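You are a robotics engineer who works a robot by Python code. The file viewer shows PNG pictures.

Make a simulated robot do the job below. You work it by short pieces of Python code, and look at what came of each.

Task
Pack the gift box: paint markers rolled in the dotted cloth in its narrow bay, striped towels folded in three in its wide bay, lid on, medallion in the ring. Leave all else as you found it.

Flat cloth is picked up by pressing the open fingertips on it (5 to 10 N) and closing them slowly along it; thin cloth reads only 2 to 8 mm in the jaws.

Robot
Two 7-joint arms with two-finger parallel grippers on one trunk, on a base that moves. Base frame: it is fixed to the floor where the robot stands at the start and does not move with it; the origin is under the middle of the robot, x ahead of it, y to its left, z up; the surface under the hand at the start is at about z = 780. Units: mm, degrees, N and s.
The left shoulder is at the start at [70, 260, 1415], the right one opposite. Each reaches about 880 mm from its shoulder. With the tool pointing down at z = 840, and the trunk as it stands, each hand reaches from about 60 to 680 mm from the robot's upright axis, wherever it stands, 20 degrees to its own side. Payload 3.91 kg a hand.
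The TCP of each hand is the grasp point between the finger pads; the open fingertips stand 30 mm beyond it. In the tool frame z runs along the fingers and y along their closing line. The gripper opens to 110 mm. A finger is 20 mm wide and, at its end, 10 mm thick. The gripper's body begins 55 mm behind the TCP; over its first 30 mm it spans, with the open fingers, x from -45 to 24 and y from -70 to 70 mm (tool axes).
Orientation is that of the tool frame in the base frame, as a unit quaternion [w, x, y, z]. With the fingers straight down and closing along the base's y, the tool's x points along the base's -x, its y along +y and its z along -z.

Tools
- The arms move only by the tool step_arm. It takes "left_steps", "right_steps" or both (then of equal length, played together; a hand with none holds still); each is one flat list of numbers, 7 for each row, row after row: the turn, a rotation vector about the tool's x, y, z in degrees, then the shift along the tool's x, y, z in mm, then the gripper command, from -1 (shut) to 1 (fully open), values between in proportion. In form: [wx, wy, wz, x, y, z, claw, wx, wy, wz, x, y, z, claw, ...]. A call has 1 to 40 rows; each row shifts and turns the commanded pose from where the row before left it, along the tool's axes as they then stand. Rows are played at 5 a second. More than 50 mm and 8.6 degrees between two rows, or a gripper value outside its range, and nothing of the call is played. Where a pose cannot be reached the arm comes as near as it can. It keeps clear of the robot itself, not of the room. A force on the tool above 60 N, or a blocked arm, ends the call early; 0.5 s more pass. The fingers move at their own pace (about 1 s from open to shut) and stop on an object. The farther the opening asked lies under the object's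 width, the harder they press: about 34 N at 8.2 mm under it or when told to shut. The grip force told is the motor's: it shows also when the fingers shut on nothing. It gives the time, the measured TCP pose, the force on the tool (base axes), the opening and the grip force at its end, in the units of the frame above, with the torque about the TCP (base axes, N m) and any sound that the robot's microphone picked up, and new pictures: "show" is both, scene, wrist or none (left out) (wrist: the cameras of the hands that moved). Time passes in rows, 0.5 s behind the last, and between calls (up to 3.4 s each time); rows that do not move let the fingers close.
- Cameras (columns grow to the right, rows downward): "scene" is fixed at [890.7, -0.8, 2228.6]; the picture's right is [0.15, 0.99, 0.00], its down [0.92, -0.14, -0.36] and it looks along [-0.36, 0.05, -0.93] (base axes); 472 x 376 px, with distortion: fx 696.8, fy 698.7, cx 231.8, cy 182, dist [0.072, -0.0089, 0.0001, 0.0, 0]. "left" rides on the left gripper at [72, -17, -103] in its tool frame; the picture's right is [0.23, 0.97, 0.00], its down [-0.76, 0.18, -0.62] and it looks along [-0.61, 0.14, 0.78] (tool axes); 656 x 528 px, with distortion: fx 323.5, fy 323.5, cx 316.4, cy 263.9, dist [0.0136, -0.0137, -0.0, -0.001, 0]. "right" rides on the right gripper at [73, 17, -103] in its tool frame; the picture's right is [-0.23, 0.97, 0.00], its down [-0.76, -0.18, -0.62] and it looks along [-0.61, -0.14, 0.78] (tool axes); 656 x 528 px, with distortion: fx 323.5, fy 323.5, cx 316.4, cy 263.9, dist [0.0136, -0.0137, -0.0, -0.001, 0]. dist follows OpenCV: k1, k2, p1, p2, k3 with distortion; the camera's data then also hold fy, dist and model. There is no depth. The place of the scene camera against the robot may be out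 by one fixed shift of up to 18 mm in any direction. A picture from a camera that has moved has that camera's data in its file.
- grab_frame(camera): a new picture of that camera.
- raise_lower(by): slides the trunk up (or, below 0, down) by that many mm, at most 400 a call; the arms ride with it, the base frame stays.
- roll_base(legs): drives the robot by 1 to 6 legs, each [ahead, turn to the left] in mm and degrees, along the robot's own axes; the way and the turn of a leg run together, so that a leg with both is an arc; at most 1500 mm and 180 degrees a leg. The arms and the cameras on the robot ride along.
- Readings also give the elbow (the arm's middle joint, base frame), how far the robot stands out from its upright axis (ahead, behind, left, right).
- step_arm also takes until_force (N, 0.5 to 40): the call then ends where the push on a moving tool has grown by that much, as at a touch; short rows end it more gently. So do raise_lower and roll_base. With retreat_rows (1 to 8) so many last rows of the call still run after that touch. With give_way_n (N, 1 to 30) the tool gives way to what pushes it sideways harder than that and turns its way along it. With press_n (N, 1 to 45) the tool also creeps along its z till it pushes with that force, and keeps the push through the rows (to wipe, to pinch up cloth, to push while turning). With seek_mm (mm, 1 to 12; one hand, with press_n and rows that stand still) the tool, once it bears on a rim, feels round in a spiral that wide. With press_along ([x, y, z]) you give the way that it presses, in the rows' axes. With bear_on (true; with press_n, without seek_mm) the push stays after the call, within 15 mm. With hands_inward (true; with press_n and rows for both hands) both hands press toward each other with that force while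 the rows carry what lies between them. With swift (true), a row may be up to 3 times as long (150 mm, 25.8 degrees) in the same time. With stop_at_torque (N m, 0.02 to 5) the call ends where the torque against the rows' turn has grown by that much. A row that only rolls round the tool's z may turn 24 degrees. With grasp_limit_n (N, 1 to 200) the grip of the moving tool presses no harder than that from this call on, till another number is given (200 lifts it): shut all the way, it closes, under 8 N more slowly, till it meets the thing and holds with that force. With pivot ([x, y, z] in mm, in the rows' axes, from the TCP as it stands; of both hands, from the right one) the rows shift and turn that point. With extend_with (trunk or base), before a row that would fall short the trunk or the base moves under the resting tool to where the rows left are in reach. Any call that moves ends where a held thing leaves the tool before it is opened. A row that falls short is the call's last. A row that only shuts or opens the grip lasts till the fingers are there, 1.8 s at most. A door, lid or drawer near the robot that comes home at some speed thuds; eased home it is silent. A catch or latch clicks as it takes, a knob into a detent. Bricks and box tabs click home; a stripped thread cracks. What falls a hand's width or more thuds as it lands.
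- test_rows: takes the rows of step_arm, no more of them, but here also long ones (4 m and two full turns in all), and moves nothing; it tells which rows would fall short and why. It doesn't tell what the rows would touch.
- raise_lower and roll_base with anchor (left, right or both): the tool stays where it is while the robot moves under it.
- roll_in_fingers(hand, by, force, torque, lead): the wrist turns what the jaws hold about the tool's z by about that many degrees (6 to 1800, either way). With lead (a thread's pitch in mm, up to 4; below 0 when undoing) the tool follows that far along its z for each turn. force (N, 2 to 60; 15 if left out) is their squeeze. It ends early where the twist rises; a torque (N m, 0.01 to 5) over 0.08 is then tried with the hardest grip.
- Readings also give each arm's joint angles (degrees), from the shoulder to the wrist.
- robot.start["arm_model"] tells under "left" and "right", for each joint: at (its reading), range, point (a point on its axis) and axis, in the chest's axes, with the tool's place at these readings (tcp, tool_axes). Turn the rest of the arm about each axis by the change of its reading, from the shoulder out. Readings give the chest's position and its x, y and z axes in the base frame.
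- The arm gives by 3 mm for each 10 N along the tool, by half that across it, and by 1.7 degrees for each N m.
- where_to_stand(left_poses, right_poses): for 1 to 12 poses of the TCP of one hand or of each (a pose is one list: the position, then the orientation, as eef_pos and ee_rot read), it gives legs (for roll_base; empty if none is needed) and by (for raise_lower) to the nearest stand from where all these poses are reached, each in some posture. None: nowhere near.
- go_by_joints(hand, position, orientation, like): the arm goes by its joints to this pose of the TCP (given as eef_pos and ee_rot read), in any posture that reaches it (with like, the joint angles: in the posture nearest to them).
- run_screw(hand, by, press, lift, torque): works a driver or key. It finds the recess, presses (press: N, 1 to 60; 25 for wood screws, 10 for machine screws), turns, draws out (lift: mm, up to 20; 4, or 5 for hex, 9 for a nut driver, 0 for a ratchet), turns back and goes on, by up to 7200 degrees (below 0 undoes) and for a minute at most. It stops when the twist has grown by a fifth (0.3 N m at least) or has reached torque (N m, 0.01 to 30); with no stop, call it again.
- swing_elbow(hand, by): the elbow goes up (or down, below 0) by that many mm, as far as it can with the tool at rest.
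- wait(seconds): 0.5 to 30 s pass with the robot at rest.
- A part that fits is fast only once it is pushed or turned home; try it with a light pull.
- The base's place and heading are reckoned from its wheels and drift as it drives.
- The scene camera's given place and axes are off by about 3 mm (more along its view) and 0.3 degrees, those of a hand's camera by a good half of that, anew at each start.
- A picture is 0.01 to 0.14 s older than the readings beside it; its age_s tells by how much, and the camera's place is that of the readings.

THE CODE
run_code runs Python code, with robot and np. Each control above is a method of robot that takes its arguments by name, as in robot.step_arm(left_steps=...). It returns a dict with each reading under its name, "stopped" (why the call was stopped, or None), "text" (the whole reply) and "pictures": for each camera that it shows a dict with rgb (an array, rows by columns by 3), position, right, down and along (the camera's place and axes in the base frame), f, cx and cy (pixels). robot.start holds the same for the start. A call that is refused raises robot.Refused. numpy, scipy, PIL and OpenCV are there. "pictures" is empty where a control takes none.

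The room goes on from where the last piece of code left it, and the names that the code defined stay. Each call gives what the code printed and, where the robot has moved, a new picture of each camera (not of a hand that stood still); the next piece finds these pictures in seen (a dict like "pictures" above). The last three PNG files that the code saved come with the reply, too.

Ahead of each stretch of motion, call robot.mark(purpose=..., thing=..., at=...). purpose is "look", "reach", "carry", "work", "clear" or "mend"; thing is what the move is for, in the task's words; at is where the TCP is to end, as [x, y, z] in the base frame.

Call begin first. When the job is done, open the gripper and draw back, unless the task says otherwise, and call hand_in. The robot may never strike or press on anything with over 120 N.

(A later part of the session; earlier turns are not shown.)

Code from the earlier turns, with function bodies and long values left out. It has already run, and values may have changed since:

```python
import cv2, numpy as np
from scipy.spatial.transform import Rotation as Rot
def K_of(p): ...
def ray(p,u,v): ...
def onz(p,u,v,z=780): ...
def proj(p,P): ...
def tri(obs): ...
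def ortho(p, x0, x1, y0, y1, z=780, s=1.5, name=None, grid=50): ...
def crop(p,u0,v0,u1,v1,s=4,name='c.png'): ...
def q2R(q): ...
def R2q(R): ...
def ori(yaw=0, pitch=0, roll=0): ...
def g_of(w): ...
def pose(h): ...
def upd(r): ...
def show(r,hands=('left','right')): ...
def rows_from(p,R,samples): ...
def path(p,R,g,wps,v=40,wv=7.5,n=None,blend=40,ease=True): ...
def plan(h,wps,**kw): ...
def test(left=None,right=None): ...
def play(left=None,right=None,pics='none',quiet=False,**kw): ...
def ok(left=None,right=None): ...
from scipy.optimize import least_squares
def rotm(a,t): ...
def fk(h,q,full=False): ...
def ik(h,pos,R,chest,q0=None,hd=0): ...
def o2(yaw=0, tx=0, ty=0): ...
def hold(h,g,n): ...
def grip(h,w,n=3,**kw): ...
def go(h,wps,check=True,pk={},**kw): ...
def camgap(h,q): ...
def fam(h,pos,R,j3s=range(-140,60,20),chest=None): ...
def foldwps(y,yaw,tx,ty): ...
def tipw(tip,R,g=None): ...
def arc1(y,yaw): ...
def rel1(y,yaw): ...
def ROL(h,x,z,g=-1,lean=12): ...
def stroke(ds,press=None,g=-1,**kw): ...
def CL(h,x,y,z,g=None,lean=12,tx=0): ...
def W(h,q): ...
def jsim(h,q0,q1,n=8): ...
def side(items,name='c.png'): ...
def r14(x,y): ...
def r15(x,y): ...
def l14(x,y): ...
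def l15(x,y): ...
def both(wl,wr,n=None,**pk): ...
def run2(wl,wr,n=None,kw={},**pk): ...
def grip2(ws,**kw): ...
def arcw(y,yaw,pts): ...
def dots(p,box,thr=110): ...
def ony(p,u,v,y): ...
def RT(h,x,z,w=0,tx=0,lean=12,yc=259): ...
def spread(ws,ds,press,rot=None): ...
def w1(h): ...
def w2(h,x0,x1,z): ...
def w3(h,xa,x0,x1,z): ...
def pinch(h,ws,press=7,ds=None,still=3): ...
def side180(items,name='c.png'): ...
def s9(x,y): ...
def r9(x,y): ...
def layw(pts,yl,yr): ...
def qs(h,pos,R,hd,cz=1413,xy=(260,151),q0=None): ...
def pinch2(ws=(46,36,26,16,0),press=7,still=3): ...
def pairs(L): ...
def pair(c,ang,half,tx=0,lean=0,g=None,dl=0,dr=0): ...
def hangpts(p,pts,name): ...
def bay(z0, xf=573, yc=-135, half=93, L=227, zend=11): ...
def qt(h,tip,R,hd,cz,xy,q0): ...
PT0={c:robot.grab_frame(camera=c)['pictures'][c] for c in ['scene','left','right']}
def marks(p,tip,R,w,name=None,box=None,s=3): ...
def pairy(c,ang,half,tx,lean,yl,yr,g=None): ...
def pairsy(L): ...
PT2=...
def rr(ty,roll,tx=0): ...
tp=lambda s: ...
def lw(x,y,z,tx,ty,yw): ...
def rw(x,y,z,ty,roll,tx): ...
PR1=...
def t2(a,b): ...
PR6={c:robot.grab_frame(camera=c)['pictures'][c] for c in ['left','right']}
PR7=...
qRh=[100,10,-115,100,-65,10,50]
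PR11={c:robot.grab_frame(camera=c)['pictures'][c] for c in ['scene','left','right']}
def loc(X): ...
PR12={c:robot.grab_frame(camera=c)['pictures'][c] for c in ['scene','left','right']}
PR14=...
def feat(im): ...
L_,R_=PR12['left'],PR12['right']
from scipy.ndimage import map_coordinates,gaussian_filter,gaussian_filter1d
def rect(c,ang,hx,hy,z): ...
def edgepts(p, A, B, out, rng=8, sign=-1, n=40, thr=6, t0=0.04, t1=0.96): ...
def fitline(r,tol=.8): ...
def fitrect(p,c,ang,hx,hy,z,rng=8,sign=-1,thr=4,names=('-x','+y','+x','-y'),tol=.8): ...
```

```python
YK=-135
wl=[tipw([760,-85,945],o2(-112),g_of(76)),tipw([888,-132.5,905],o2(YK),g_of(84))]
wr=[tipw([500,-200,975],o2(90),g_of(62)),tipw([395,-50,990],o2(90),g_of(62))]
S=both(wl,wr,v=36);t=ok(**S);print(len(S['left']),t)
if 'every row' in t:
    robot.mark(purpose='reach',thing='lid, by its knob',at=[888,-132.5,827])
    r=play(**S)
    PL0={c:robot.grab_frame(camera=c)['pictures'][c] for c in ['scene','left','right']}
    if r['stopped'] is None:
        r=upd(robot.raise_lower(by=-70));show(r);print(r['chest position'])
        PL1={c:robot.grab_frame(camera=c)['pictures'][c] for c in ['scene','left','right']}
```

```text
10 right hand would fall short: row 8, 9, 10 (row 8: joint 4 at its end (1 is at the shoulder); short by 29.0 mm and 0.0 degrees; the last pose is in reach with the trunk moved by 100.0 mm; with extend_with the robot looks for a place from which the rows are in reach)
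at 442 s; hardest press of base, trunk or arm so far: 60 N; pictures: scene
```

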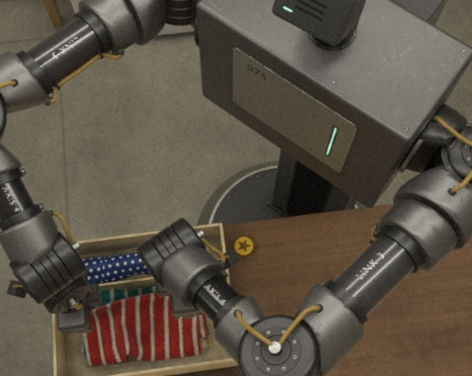

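```python
wr=[tipw([490,-195,955],o2(90),g_of(62)),tipw([385,-130,940],o2(90),g_of(62))]
S=both(wl,wr,v=36);t=ok(**S);print(len(S['left']),t)
print(qt('right',[487,87,781],o2(90),-45.2,1243,(334.4,249.4),qRh),qt('right',[480,80,900],o2(90),-45.2,1243,(334.4,249.4),qRh),qt('right',[588,-131,900],o2(90),-45.2,1243,(334.4,249.4),qRh))
if 'every row' in t:
    robot.mark(purpose='reach',thing='lid, by its knob',at=[888,-132.5,827])
    r=play(**S)
    PL0={c:robot.grab_frame(camera=c)['pictures'][c] for c in ['scene','left','right']}
    if r['stopped'] is None:
        r=upd(robot.raise_lower(by=-70));show(r);print(r['chest position'])
        PL1={c:robot.grab_frame(camera=c)['pictures'][c] for c in ['scene','left','right']}
```

```text
10 every row is in reach
([75, -15, -120, 122, -76, -26, 93], 0.0) ([91, -16, -104, 139, -80, -10, 109], 0.0) ([97, 12, -111, 110, -69, 0, 52], 0.0)
t 445.5 stopped: None
left [888.5, -131.6, 934.1] z [0.0, 0.0, -1.0] y [0.707, -0.707, -0.003] F [-0.2, -0.2, -0.9] T [0.03, -0.02, 0.01] w 83.5 gf 0.1 J [88.4, -4.3, -132.0, 40.8, -58.7, 29.2, 54.0]
right [386.3, -131.0, 968.5] z [-0.0, -0.0, -1.0] y [-1.0, 0.0, 0.001] F [0.0, 0.2, 0.0] T [-0.05, 0.0, 0.0] w 60.7 gf 0.1 J [107.1, 17.6, -146.7, 143.9, -42.1, -26.1, 60.8]
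t 446.9 stopped: None
left [888.7, -130.8, 865.4] z [0.0, 0.0, -1.0] y [0.707, -0.707, -0.001] F [0.7, 0.3, -0.5] T [-0.03, 0.09, 0.01] w 83.5 gf 0.1 J [88.2, -4.1, -130.7, 40.3, -59.9, 28.4, 52.9]
right [386.3, -130.7, 899.0] z [-0.0, -0.0, -1.0] y [-1.0, 0.0, 0.001] F [0.1, 0.4, 0.0] T [-0.07, 0.01, 0.01] w 60.7 gf 0.1 J [107.3, 17.7, -146.6, 144.0, -42.2, -25.9, 60.9]
[334.8, 250.1, 1243.4]
at 447 s; hardest press of base, trunk or arm so far: 60 N; pictures: scene, right, left
```

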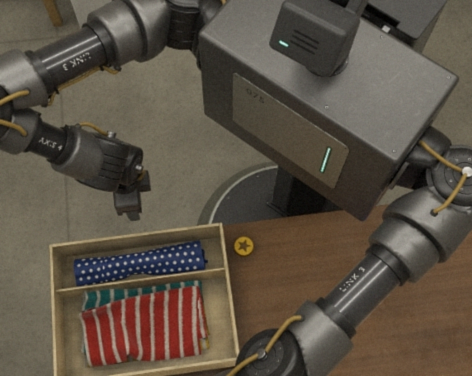

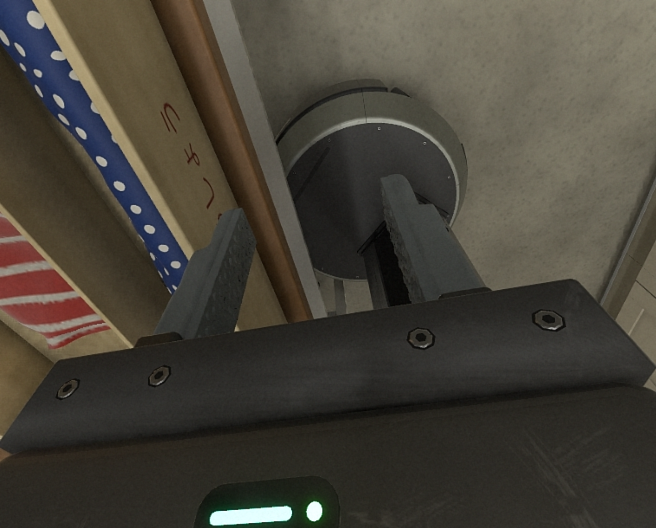

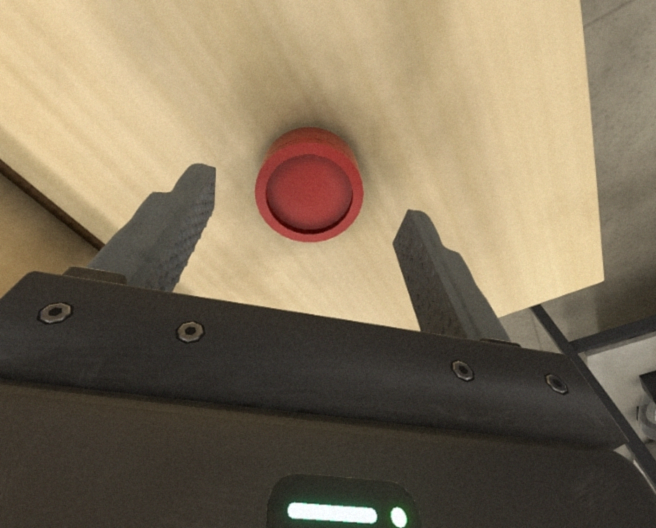

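```python
def ringpts(p,c,r,z,chan,sign,rng=4,n=48,thr=3,arc=(0,360)):
    g=gaussian_filter(chan(p['rgb'].astype(np.float32)),0.6);ds=np.arange(-rng,rng+.01,.1);out=[]
    for a in np.radians(np.linspace(*arc,n,endpoint=False)):
        o=np.array([np.cos(a),np.sin(a),0]);Q=np.array([c[0],c[1],z])+(r+ds)[:,None]*o;uv=proj(p,Q)
        pr_=map_coordinates(g,[uv[:,1],uv[:,0]],order=3,mode='nearest');d=sign*gaussian_filter1d(pr_,2,order=1)/.1;i=int(d.argmax())
        if d[i]>thr and 3<i<len(d)-4: out.append(uv[i])
    return np.array(out)
def fitring(obs,x0,fixz=None):
    def f(x):
        z=x[2] if fixz is None else fixz
        return np.concatenate([[np.linalg.norm(onz(p,u,v,z)[:2]-x[:2])-x[3] for u,v in U] for p,U in obs])
    r=least_squares(f,x0,loss='soft_l1',f_scale=.3);x=r.x.copy()
    if fixz is not None: x[2]=fixz
    return x,float(np.median(np.abs(r.fun)))
red=lambda a:a[...,0]
grn=lambda a:a[...,1]
x=tri([(PL1['left'],309,192.5),(PL0['left'],*proj(PL0['left'],[[889,-133,814]])[0])])[0]
side([(PL1['left'],240,110,380,250,6),(PL0['left'],240,70,380,210,6)],'f1.png')
for p in (PL0['left'],PL1['left']): print(proj(p,[[889,-133,814]]))
print('scene rim');B0=fitrect(PL1['scene'],(585.5,-134.2),-0.83,137.5,175.5,866,rng=5)
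crop(PL1['scene'],40,210,270,376,6,'f2.png')
```

```text
[[318.8 148.5]]
[[319.4 194.9]]
scene rim
   -x from [ 445.1 -293.6] to [450.6  29.2] n 40 turn -0.97
   +y from [461.6  43.4] to [708.   39.7] n 39 turn -0.87
   +x from [725.6  25.2] to [ 723.4 -115.5] n 18 turn -0.9
   -y from [ 690.  -311.3] to [ 456.5 -307.4] n 37 turn -0.95
at 447 s; hardest press of base, trunk or arm so far: 60 N; pictures: f1.png, f2.png
```

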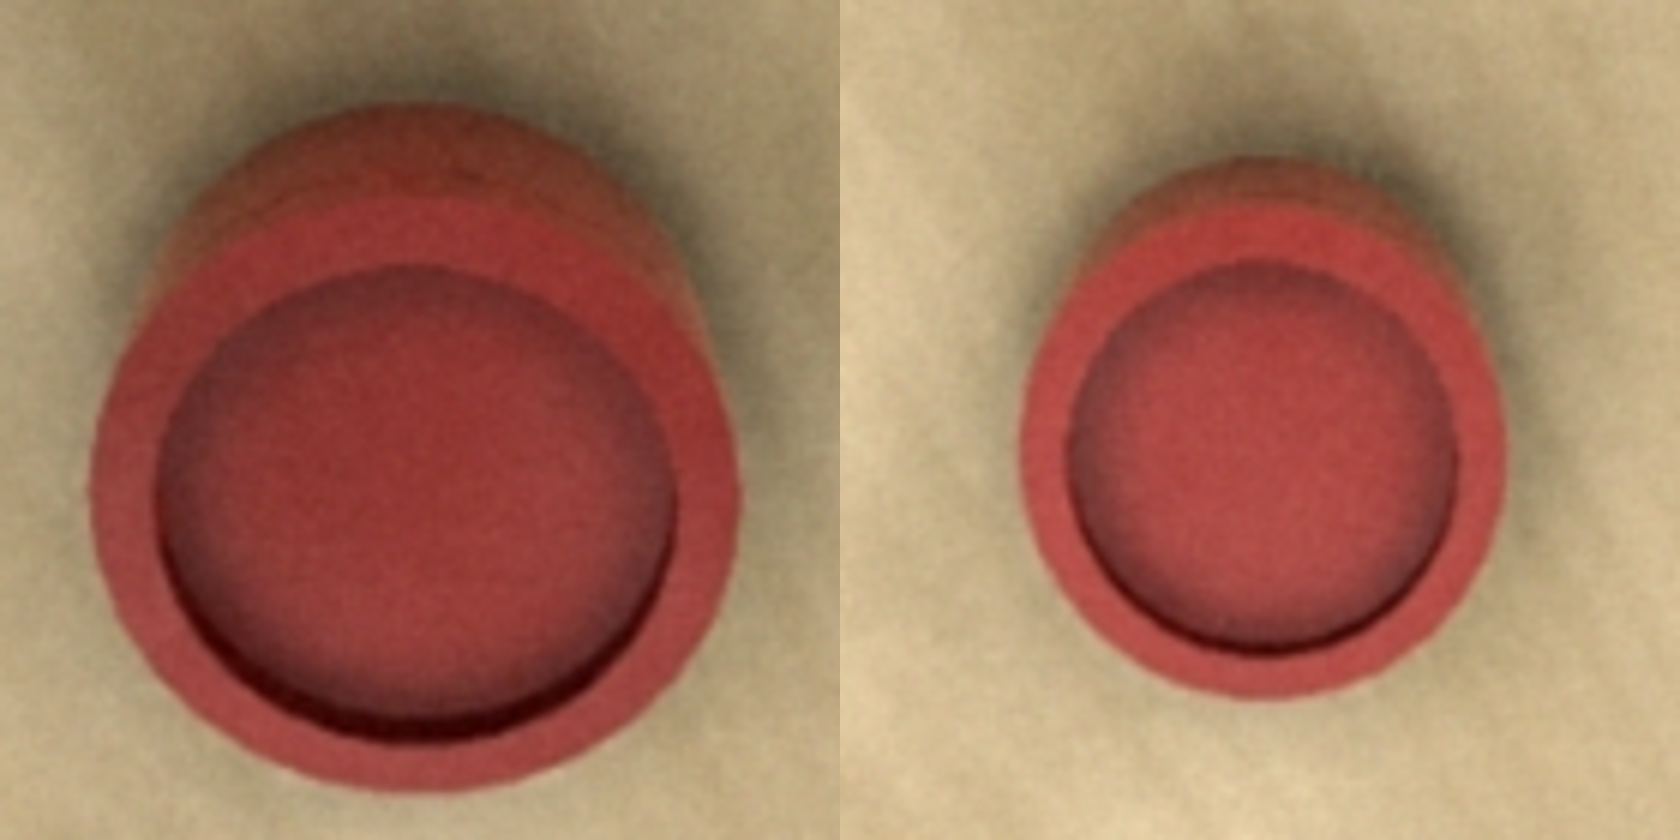

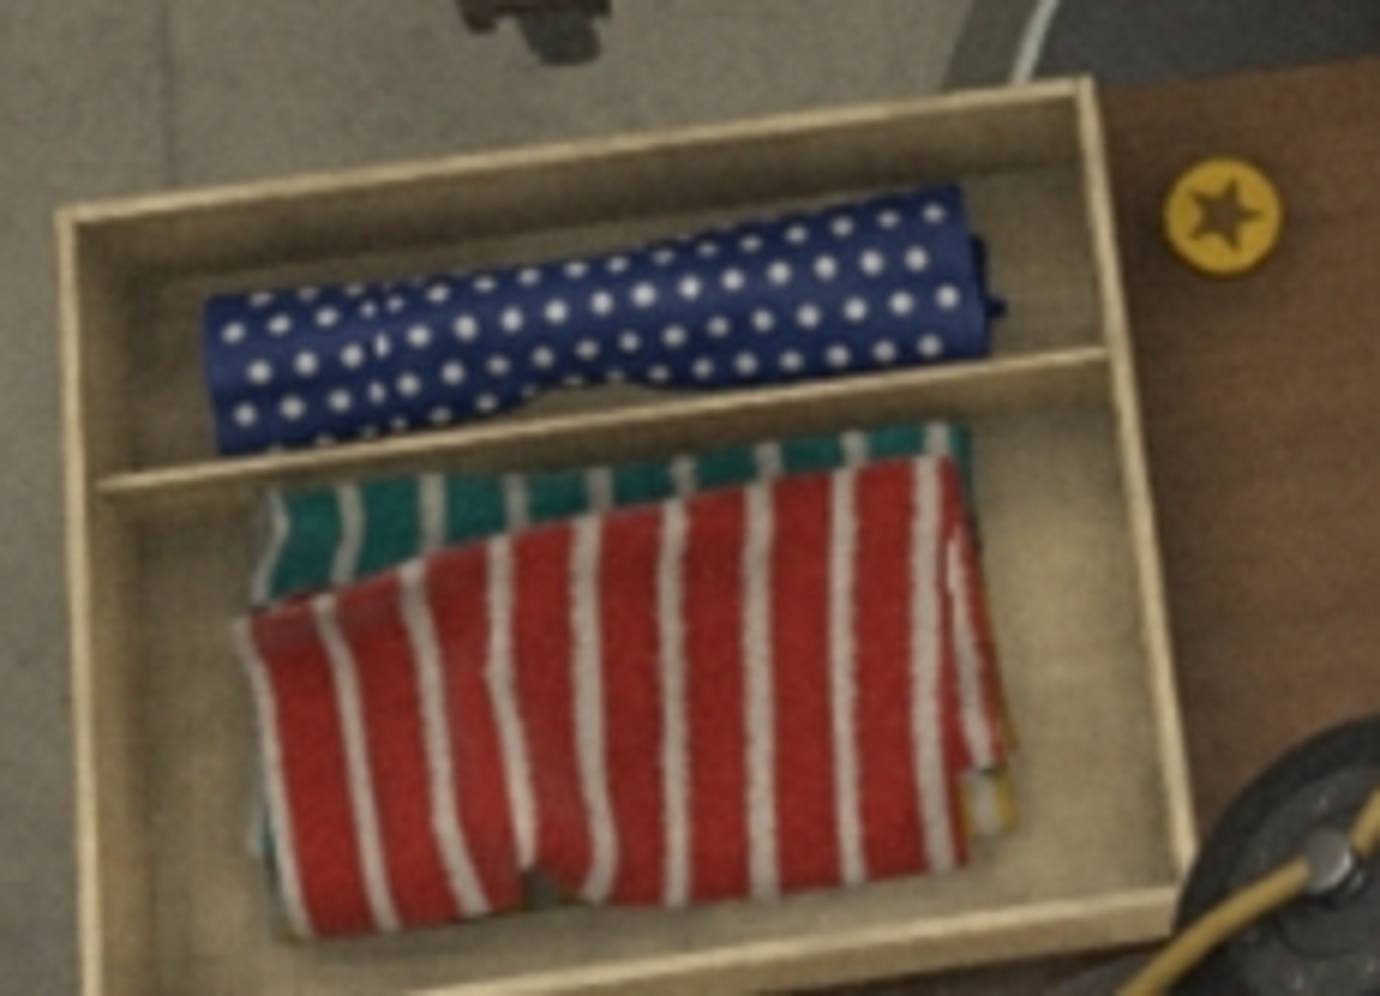

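```python
import inspect
P={c:robot.grab_frame(camera=c)['pictures'][c] for c in ['scene','left','right']}
from PIL import Image
for c in P: Image.fromarray(P[c]['rgb']).save(f'now_{c}.png')
print(pose('left'),pose('right'))
```

```text
(array([ 888.7, -130.8,  865.4]), Rotation.from_matrix(array([[ 0.7,  0.7,  0. ],
                            [ 0.7, -0.7,  0. ],
                            [ 0. , -0. , -1. ]]))) (array([ 386.3, -130.7,  899. ]), Rotation.from_matrix(array([[ 0., -1., -0.],
                            [-1.,  0., -0.],
                            [ 0.,  0., -1.]])))
at 447 s; hardest press of base, trunk or arm so far: 60 N; pictures: now_scene.png, now_left.png, now_right.png
```

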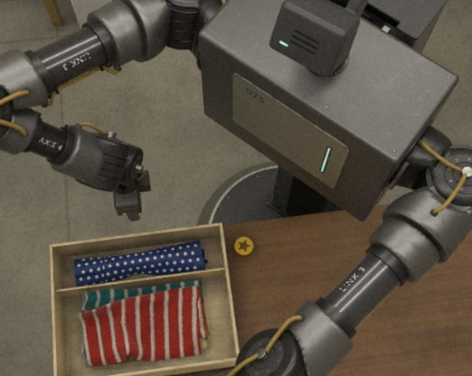

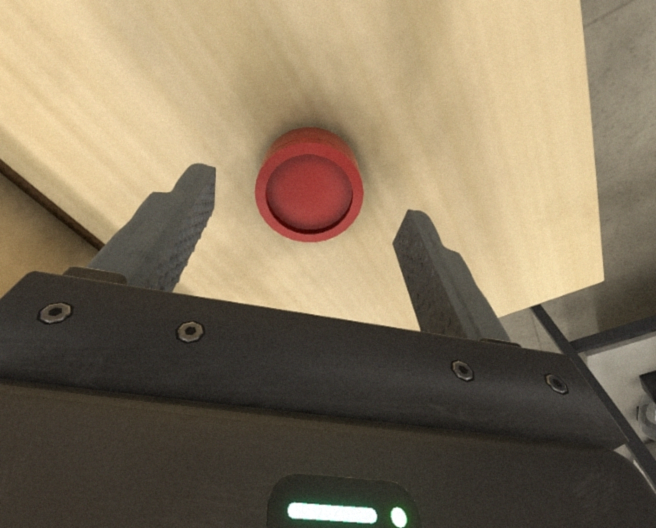

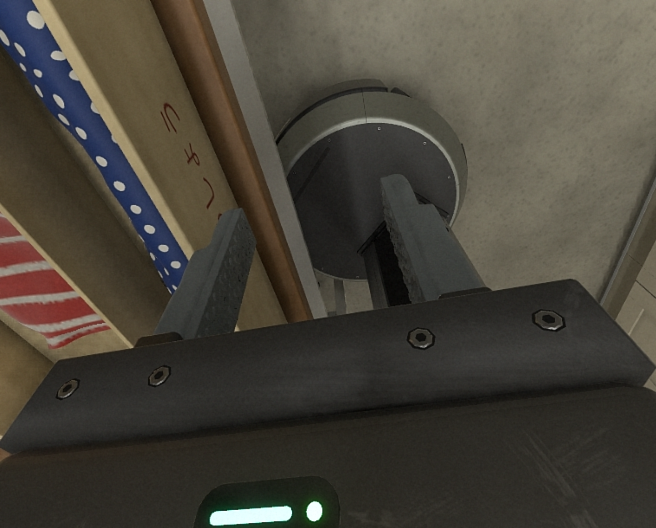

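```python
print(PL0['left']['position'],PL1['left']['position'],P['left']['position'])
crop(P['left'],240,110,380,260,6,'k1.png')
uv=proj(PL0['left'],[[887,-131,814]])[0];print(uv)
u,v=uv.astype(int)
crop(PL0['left'],max(u-60,0),max(v-60,0),u+60,v+60,6,'k0.png')
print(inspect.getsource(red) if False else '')
print(PL0.keys(),PL0['right']['position'], proj(PL0['right'],[[887,-131,814]]))
```

```text
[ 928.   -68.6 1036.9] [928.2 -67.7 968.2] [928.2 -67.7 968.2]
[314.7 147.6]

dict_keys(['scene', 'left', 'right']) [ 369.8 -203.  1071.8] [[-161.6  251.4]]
at 447 s; hardest press of base, trunk or arm so far: 60 N; pictures: k1.png, k0.png
```

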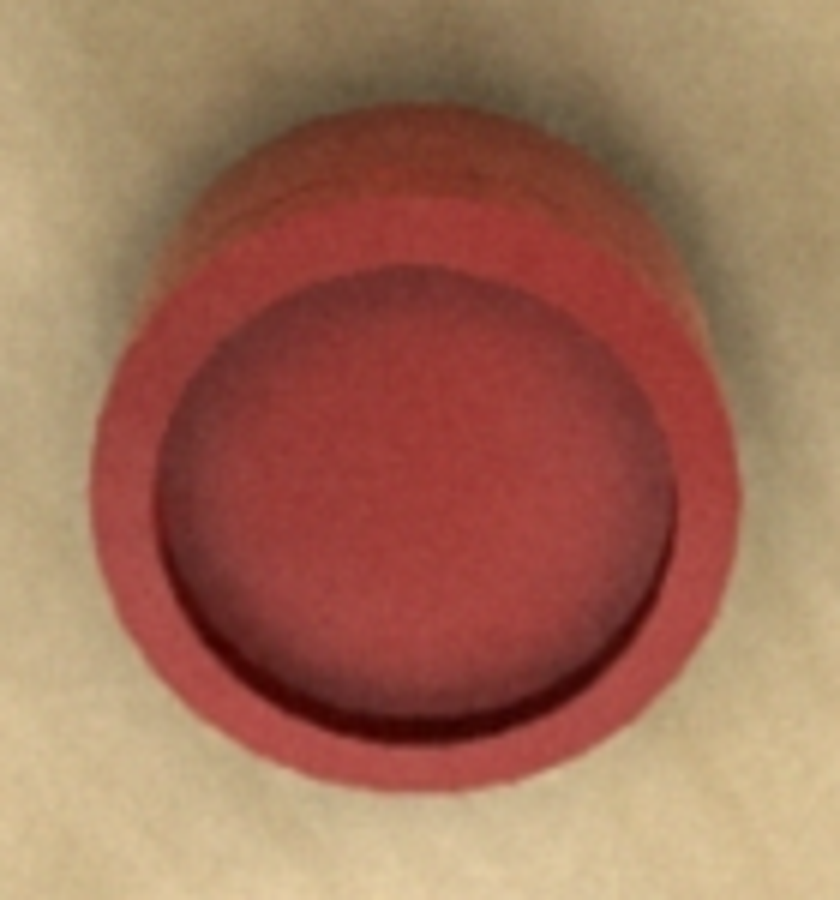

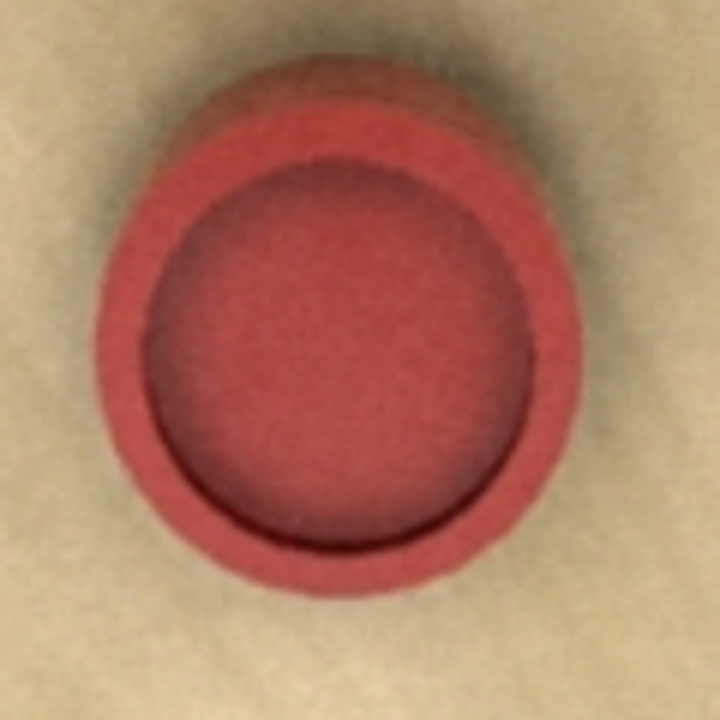

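```python
pA,pB=PL0['left'],P['left']
c0=onz(pB,309,192.5,814);print(c0, onz(pA,254+339/6-.5,87+350/6-.5,814))
chR=lambda a:a[...,0]
chG=lambda a:a[...,1]
# outer edge on camera side (camera is toward +x,+y : angle ~58 deg)
obs=[];obi=[]
for p in (pA,pB):
    U=ringpts(p,c0,28,814,chG,+1,rng=4,n=40,thr=3,arc=(58-95,58+95));obs.append((p,U));print(len(U))
    U=ringpts(p,c0,22.5,814,chR,+1,rng=3,n=60,thr=3);obi.append((p,U));print(len(U))
print('outer',fitring(obs,[*c0[:2],814,28]))
print('inner',fitring(obi,[*c0[:2],814,22]))
for z in (812,814,816):
    print(z,[fitring([o],[*c0[:2],z,22],fixz=z)[0].round(2) for o in obi],[fitring([o],[*c0[:2],z,28],fixz=z)[0].round(2) for o in obs])
tp,R=pose('left');marks(pB,tp+R.apply([0,0,30]),R,84,'m.png',(160,120,480,280),3)
```

```text
[ 885.1 -129.   814. ] [ 885.2 -127.8  814. ]
40
60
34
60
outer (array([ 893.8, -116.4,  846.1,   22.1]), 0.5937603330598886)
inner (array([ 885.8, -127.6,  822.3,   21.5]), 0.1682224450844263)
812 [array([ 883.6, -130.2,  812. ,   22.6]), array([ 883. , -131.9,  812. ,   23. ])] [array([ 887. , -125.8,  812. ,   27. ]), array([ 884.6, -129.5,  812. ,   27.8])]
814 [array([ 884. , -129.7,  814. ,   22.4]), array([ 883.6, -131.1,  814. ,   22.7])] [array([ 887.3, -125.3,  814. ,   26.7]), array([ 885.2, -128.7,  814. ,   27.4])]
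816 [array([ 884.4, -129.1,  816. ,   22.2]), array([ 884.2, -130.3,  816. ,   22.4])] [array([ 887.7, -124.8,  816. ,   26.5]), array([ 885.8, -127.9,  816. ,   27.1])]
at 447 s; hardest press of base, trunk or arm so far: 60 N; pictures: m.png
```

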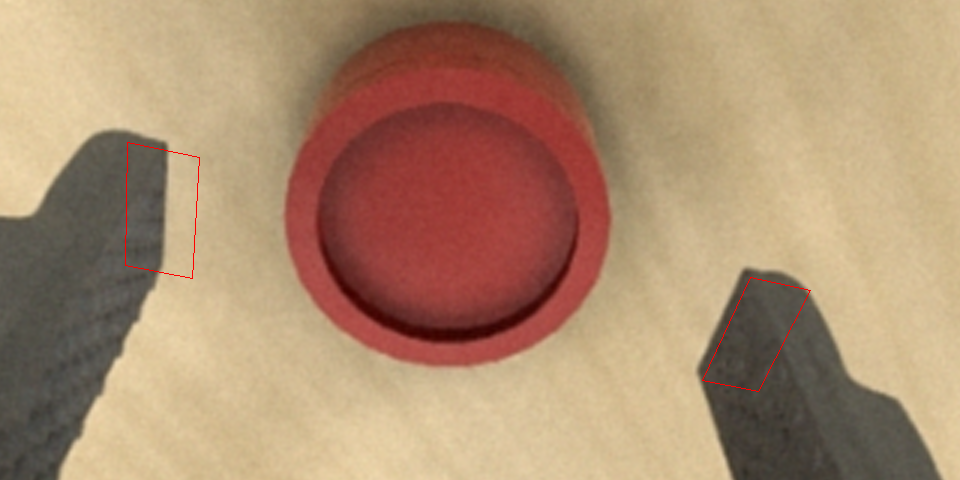

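```python
robot.mark(purpose='reach',thing='lid (its knob)',at=[888,-130.8,827])
s=plan('left',[(np.array([888.,-130.8,827.]),YK if not np.isscalar(YK) else o2(YK),g_of(72))],v=20)
print(len(s),ok(left=s))
r=play(left=s)
if r['stopped'] is None:
    r=grip('left',0,2,show='wrist')
    show(r,['left'])
```

```text
4 every row is in reach
t 448.6 stopped: None
left [887.3, -132.1, 826.7] z [-0.0, -0.0, -1.0] y [0.707, -0.707, 0.0] F [0.4, -0.3, -0.1] T [0.05, 0.06, 0.01] w 73.6 gf 0.1 J [83.1, -6.6, -133.9, 33.1, -56.9, 30.3, 51.8]
grip left 53.6 33.6 [0.4, 1.3, 1.0] [887.4, -132.2, 826.4] None
t 449.9 stopped: None
left [887.4, -132.2, 826.4] z [-0.0, -0.0, -1.0] y [0.709, -0.705, -0.001] F [0.4, 1.3, 1.0] T [0.07, 0.09, -0.03] w 53.6 gf 33.6 J [83.0, -6.8, -134.1, 32.8, -56.9, 30.5, 51.8]
left_mean force [0.04, 0.64, 0.16]
right_mean force [0.43, 0.54, -0.13]
at 450 s; hardest press of base, trunk or arm so far: 60 N; pictures: scene, left
```

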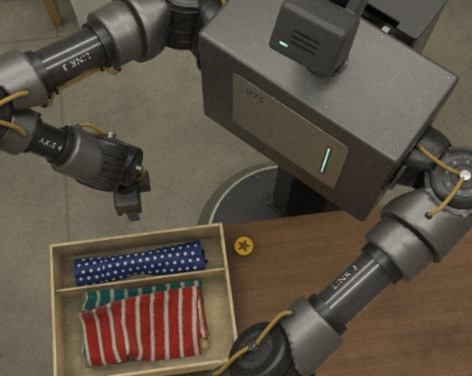

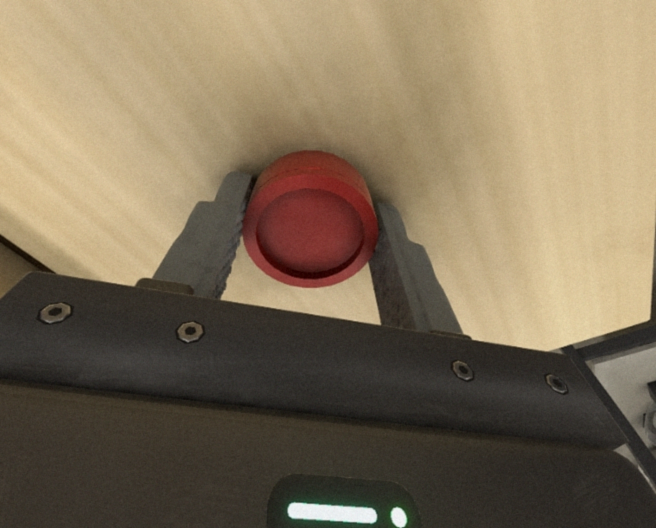

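```python
PG={c:seen[c] for c in seen}
pG,RG=pose('left')
RL=YK if not np.isscalar(YK) else o2(YK)
tgt=np.array([587.7,-131.5,922.])
robot.mark(purpose='carry',thing='lid',at=tgt.round().tolist())
s=plan('left',[(np.array([886.,-132.2,934.]),RL,-1),(np.array([640.,-131.6,934.]),RL,-1),(tgt,RL,-1)],v=26,blend=20)
for q in s: print(np.round(q[0],1),'edge',round(q[0][0]-138,1),'plug',round(q[0][2]-46.4,1))
print(ok(left=s))
```

```text
[ 887.2 -132.2  838.6] edge 749.2 plug 792.2
[ 886.9 -132.2  863.1] edge 748.9 plug 816.7
[ 886.6 -132.2  887.5] edge 748.6 plug 841.1
[ 886.3 -132.2  912. ] edge 748.3 plug 865.6
[ 879.7 -132.2  930.2] edge 741.7 plug 883.8
[ 859.1 -132.1  934. ] edge 721.1 plug 887.6
[ 834.6 -132.1  934. ] edge 696.6 plug 887.6
[ 810.2 -132.   934. ] edge 672.2 plug 887.6
[ 785.7 -132.   934. ] edge 647.7 plug 887.6
[ 761.2 -131.9  934. ] edge 623.2 plug 887.6
[ 736.8 -131.8  934. ] edge 598.8 plug 887.6
[ 712.3 -131.8  934. ] edge 574.3 plug 887.6
[ 687.9 -131.7  934. ] edge 549.9 plug 887.6
[ 663.4 -131.7  934. ] edge 525.4 plug 887.6
[ 639.1 -131.6  932.8] edge 501.1 plug 886.4
[ 615.1 -131.6  928.3] edge 477.1 plug 881.9
[ 596.  -131.5  923.9] edge 458.0 plug 877.5
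[ 587.7 -131.5  922. ] edge 449.7 plug 875.6
every row is in reach
at 450 s; hardest press of base, trunk or arm so far: 60 N; pictures: scene
```

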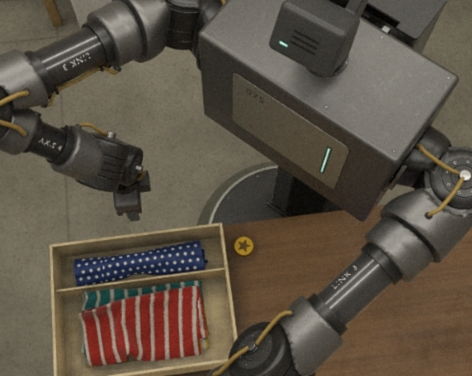

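```python
r=play(left=s)
PH={c:robot.grab_frame(camera=c)['pictures'][c] for c in ['scene','left','right']}
Image.fromarray(PH['right']['rgb']).save('h_right.png')
crop(PH['scene'],20,190,280,376,4,'h_scene.png')
```

```text
t 454.0 stopped: None
left [587.4, -131.2, 922.2] z [-0.0, 0.0, -1.0] y [0.707, -0.707, -0.003] F [-0.2, 0.3, -4.5] T [-0.03, -0.05, 0.0] w 53.6 gf 34.5 J [93.5, -14.9, -108.0, 81.6, -71.7, 6.1, 97.1]
at 454 s; hardest press of base, trunk or arm so far: 60 N; pictures: scene, left, h_right.png, h_scene.png
```

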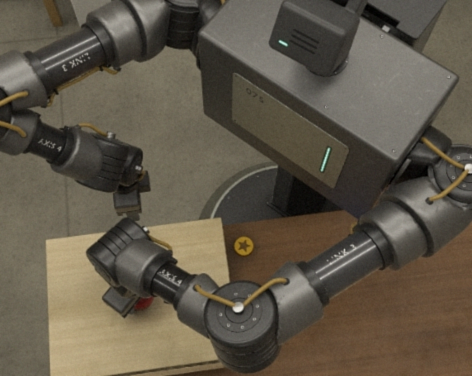

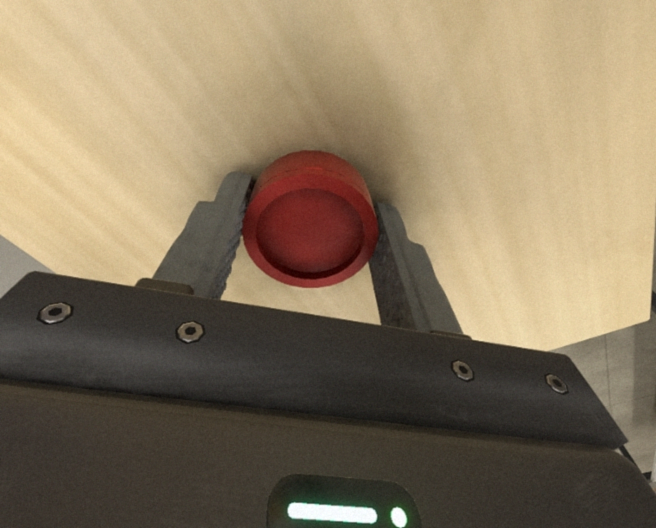

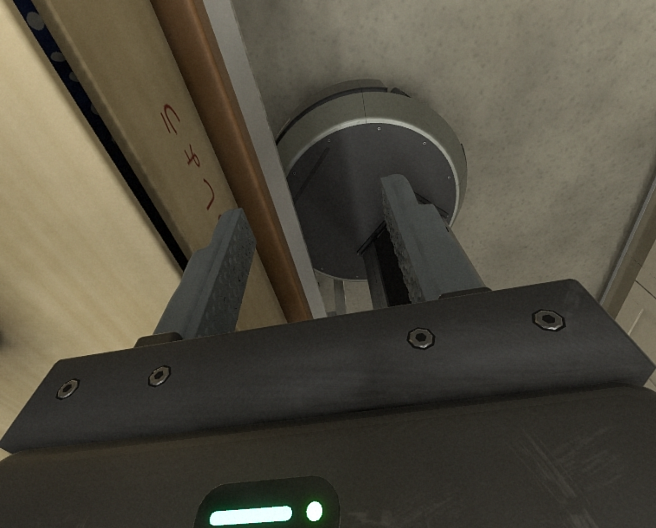

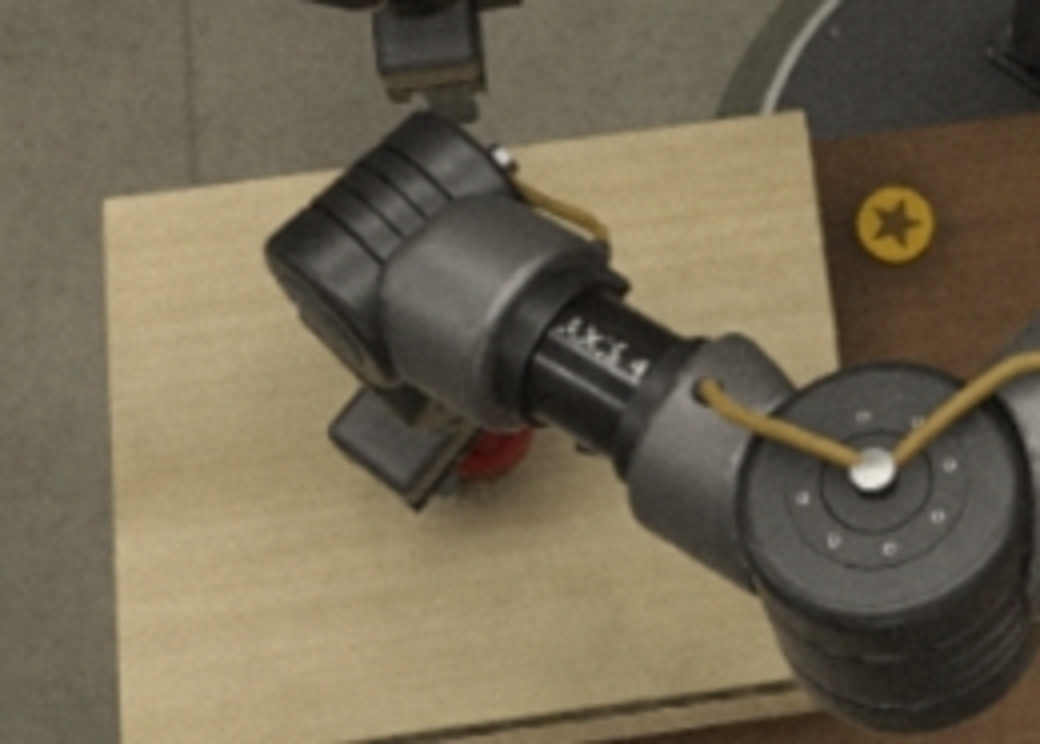

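```python
def avg(cam,n=6):
    ps=[robot.grab_frame(camera=cam)['pictures'][cam] for _ in range(n)]
    q=dict(ps[0]);q['rgb']=np.mean([p['rgb'].astype(np.float32) for p in ps],0).round().astype(np.uint8);return q
PH['scene']=avg('scene');PH['right']=avg('right');PH['left']=avg('left')
print('rim scene');B0=fitrect(PL1['scene'],(585.5,-134.2),-.9,137.5,175.5,866,rng=6)
for z in (885,888.3,891):
    print('lid scene z',z);L1=fitrect(PH['scene'],(585.5,-134.2),-.9,137.5,175.5,z,rng=8)
print('rim right');fitrect(P['right'],(587.7,-131.5),-.45,137.5,175.5,866,rng=6)
print('lid right');fitrect(PH['right'],(587.7,-131.5),-.45,137.5,175.5,888.3,rng=6)
print('lid left');fitrect(PH['left'],(587.7,-131.5),-.45,137.5,175.5,888.3,rng=10)
a=ortho(PL1['scene'],420,760,-340,80,866,2.2);b=ortho(PH['scene'],420,760,-340,80,888.3,2.2)
Image.fromarray(a).save('a.png');Image.fromarray(b).save('b.png')
```

```text
rim scene
   -x from [ 445.2 -293.5] to [450.6  29.4] n 40 turn -0.96
   +y from [461.8  43.4] to [708.3  39.7] n 39 turn -0.87
   +x from [725.5  25.1] to [ 723.6 -107.4] n 17 turn -0.85
   -y from [ 689.8 -311.3] to [ 456.3 -307.3] n 37 turn -0.97
lid scene z 885
   -x from [ 440.6 -293.4] to [445.5  29.5] n 31 turn -0.87
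   +y from [461.8  42.3] to [643.4  40.3] n 20 turn -0.63
   +x from [721.8  -8. ] to [ 720.3 -107.3] n 13 turn -0.83
   -y from [ 696.2 -313.4] to [ 456.2 -310.1] n 38 turn -0.79
lid scene z 888.3
   -x from [ 441.7 -293.4] to [446.6  29.5] n 31 turn -0.87
   +y from [461.8  42.3] to [578.5  40.8] n 19 turn -0.73
   +x from [722.2  -8. ] to [ 720.6 -115.6] n 14 turn -0.84
   -y from [ 696.2 -312.6] to [ 456.2 -309.3] n 38 turn -0.8
lid scene z 891
   -x from [ 442.6 -293.4] to [447.5  29.4] n 31 turn -0.87
   +y from [461.8  42.2] to [578.5  40.7] n 19 turn -0.72
   +x from [722.6  -8. ] to [ 720.9 -115.6] n 14 turn -0.9
   -y from [ 696.2 -312. ] to [ 456.2 -308.6] n 38 turn -0.8
rim right
   -x from [ 454.  -217.4] to [454.5 -60.1] n 14 turn -0.18
lid right
   -x from [ 450.  -217.4] to [ 450.1 -134.6] n 11 turn -0.06
lid left
   -y from [ 712.8 -305.9] to [ 602.5 -307.8] n 9 turn 0.99
at 454 s; hardest press of base, trunk or arm so far: 60 N; pictures: a.png, b.png
```

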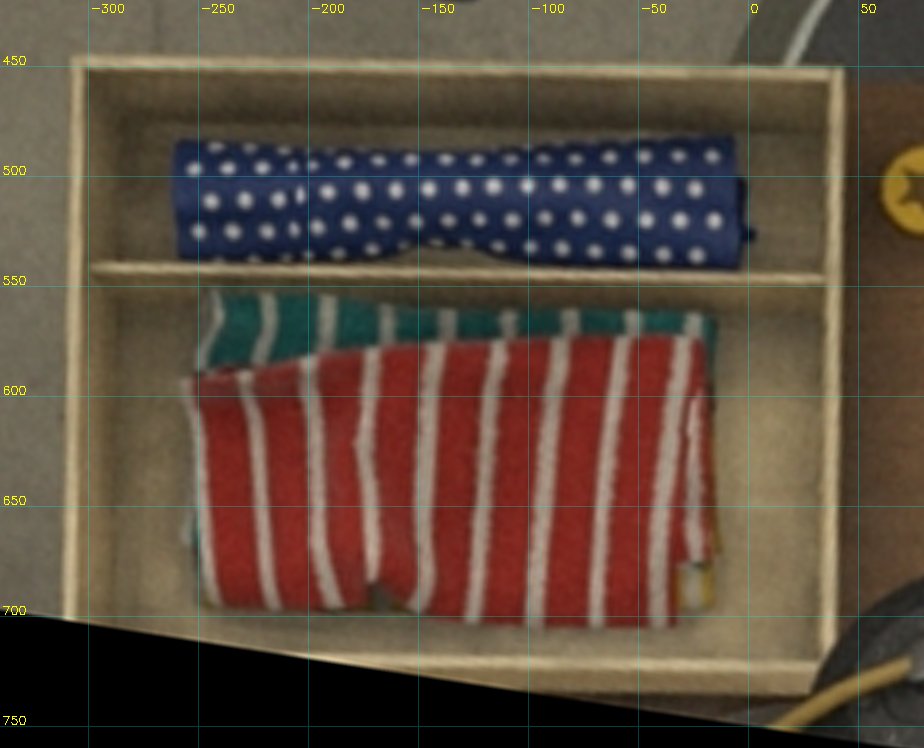

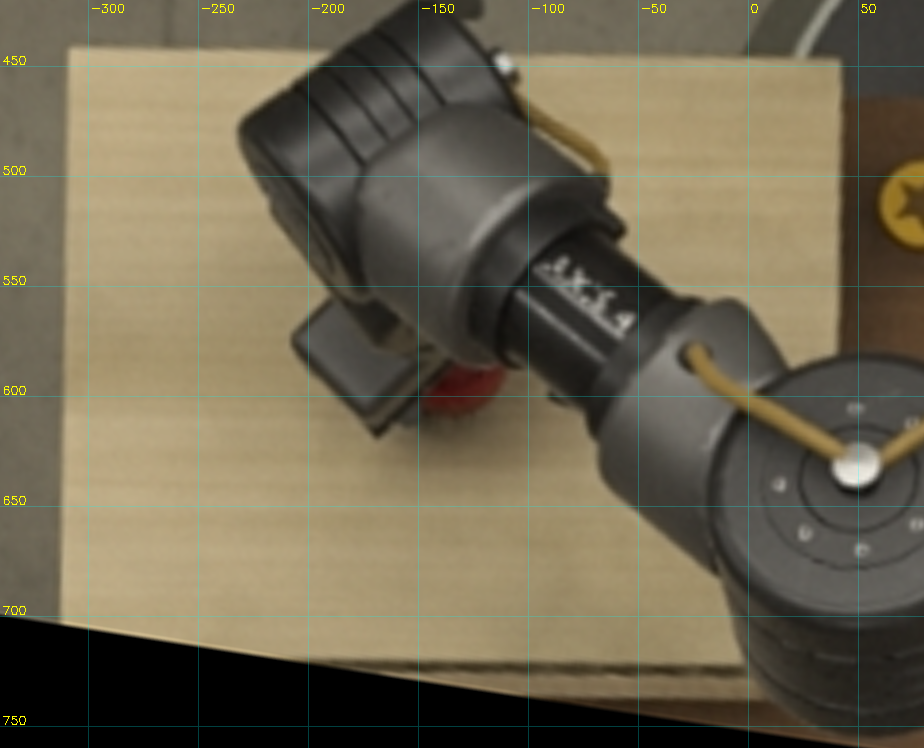

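```python
p0,R0=pose('left')
RL2=Rot.from_euler('z',-0.1,degrees=True)*RL
tg=np.array([590.7,-130.0,0])
robot.mark(purpose='carry',thing='lid',at=[591,-130,904])
s=[(np.array([589.3,-130.5,920.]),RL2,-1),(np.array([590.7,-130.,917.]),RL2,-1)]+[(np.array([590.7,-130.,z]),RL2,-1) for z in np.arange(914.5,897,-2.5)]
print(ok(left=s))
r=play(left=s,until_force=8)
PH2={c:avg(c,4) for c in ['scene','left','right']}
Image.fromarray(PH2['right']['rgb']).save('h_right.png')
crop(PH2['scene'],20,190,280,376,4,'h_scene.png')
```

```text
every row is in reach
t 456.7 stopped: stopped in row 9 (left hand): the force on the tool changed by as much as was asked; the commanded pose now lies on the row's line, as far along as the tool got
left [591.2, -131.2, 903.3] z [-0.0, -0.0, -1.0] y [0.709, -0.705, -0.001] F [0.2, 0.5, -2.8] T [0.01, -0.07, 0.0] w 53.6 gf 34.1 J [91.5, -14.9, -109.4, 80.1, -70.6, 4.7, 95.8]
at 457 s; hardest press of base, trunk or arm so far: 60 N; pictures: scene, left, h_right.png, h_scene.png
```

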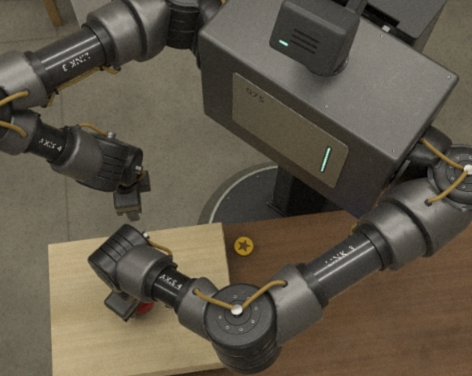

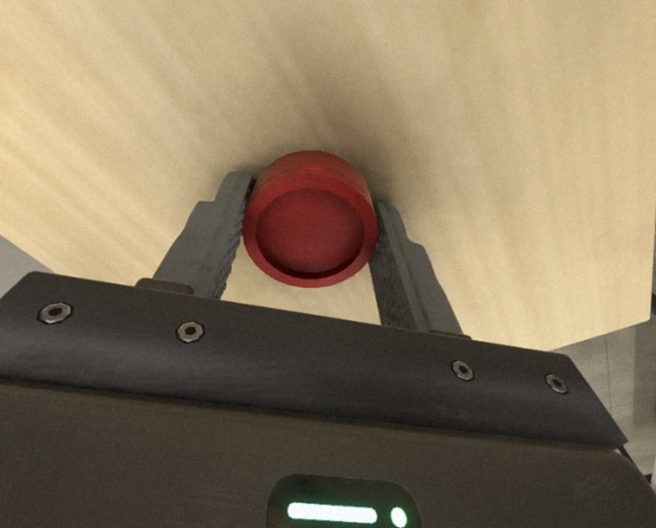

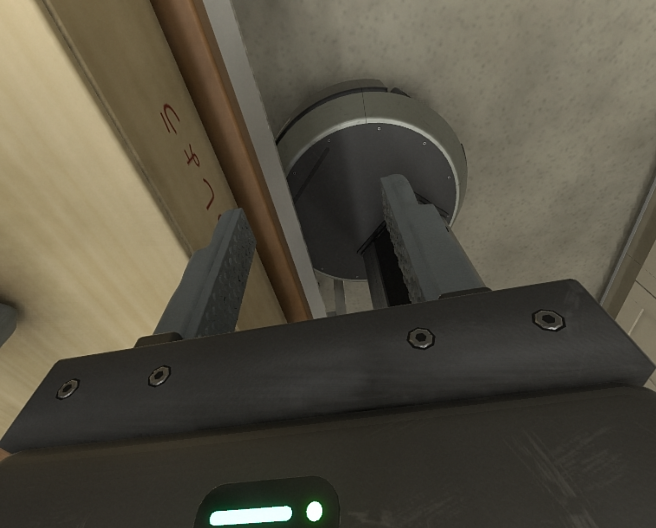

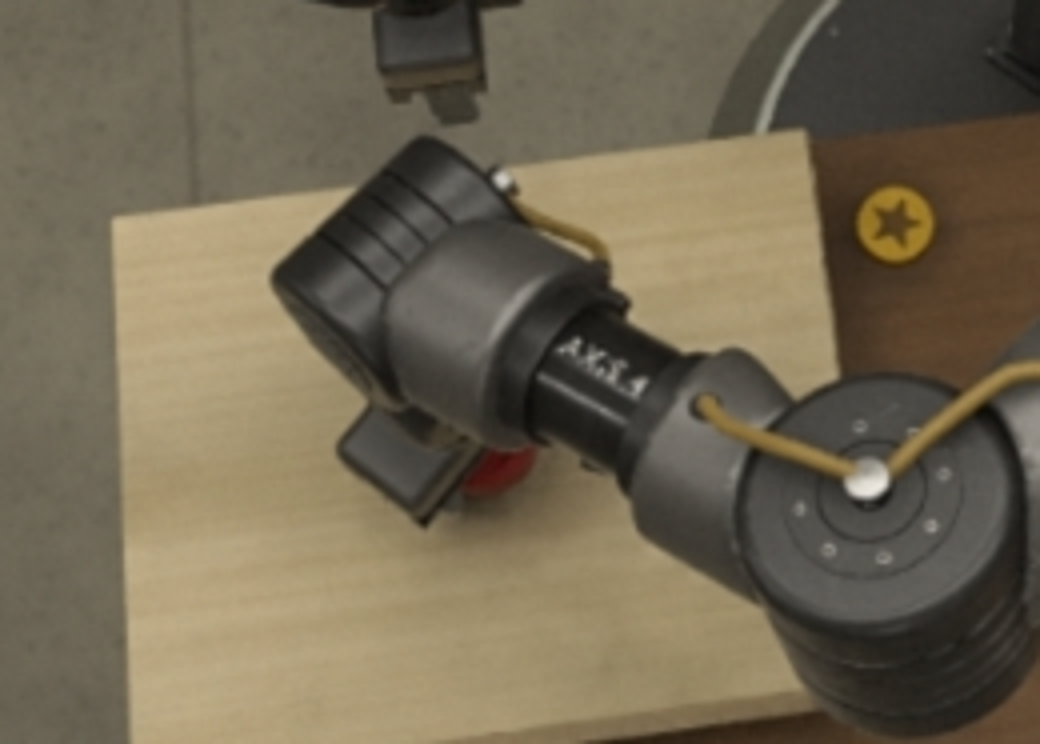

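```python
print('lid scene');L2=fitrect(PH2['scene'],(585.5,-134.2),-.9,137.5,175.5,869.5,rng=6)
crop(PH2['right'],20,0,240,290,4,'seam.png')
robot.mark(purpose='work',thing='lid (press home)',at=[591,-131,902])
r=robot.step_arm(left_steps=[0,0,0,0,0,0,-1]*6,press_n=15);upd(r);show(r,['left']);print(r['text'][:600])
```

```text
lid scene
   -x from [ 445.6 -293.5] to [450.5  29.4] n 30 turn -0.87
   +y from [461.8  42.3] to [578.5  41. ] n 18 turn -0.62
   +x from [725.4   0.2] to [ 723.4 -115.7] n 15 turn -0.99
   -y from [ 696.2 -312.8] to [ 456.2 -309.6] n 38 turn -0.76
t 458.1 stopped: None
left [591.1, -131.2, 903.3] z [-0.0, -0.0, -1.0] y [0.709, -0.705, -0.001] F [2.6, -2.0, 11.9] T [0.2, 0.07, 0.24] w 53.6 gf 34.0 J [91.4, -14.9, -109.4, 80.0, -70.6, 4.6, 95.6]
left_mean force [2.04, -1.52, 9.07]
right_mean force [0.26, 0.41, 0.0]
clock: 458.1
left_eef_pos: [591.1, -131.2, 903.3]
left_ee_rot: [0.0, 0.924, 0.384, -0.001]
left_wrist_force: [2.6, -2.0, 11.9]
left_mean force: [2.04, -1.52, 9.07]
left_torque: [0.2, 0.07, 0.24]
left_width: 53.6
left_grip_force: 34.0
left_joint angles: [91.4, -14.9, -109.4, 80.0, -70.6, 4.6, 95.6]
left_elbow: [733.0, 42.0, 1244.0]
right_eef_pos: [386.3, -130.5, 898.6]
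right_ee_rot: [-0.002, -0.707, 0.707, 0.001]
right_wrist_force: [0.3, 0.4, 0.1]
right_mean force: [0.26, 0.41, 0.0]
right_torque: [-0.08, 0.04, 0.0]
right_width: 60.7
right_grip_force: 0.0
right_joint angles: [106.7, 17.7, -146.7
at 458 s; hardest press of base, trunk or arm so far: 60 N; pictures: scene, seam.png
```

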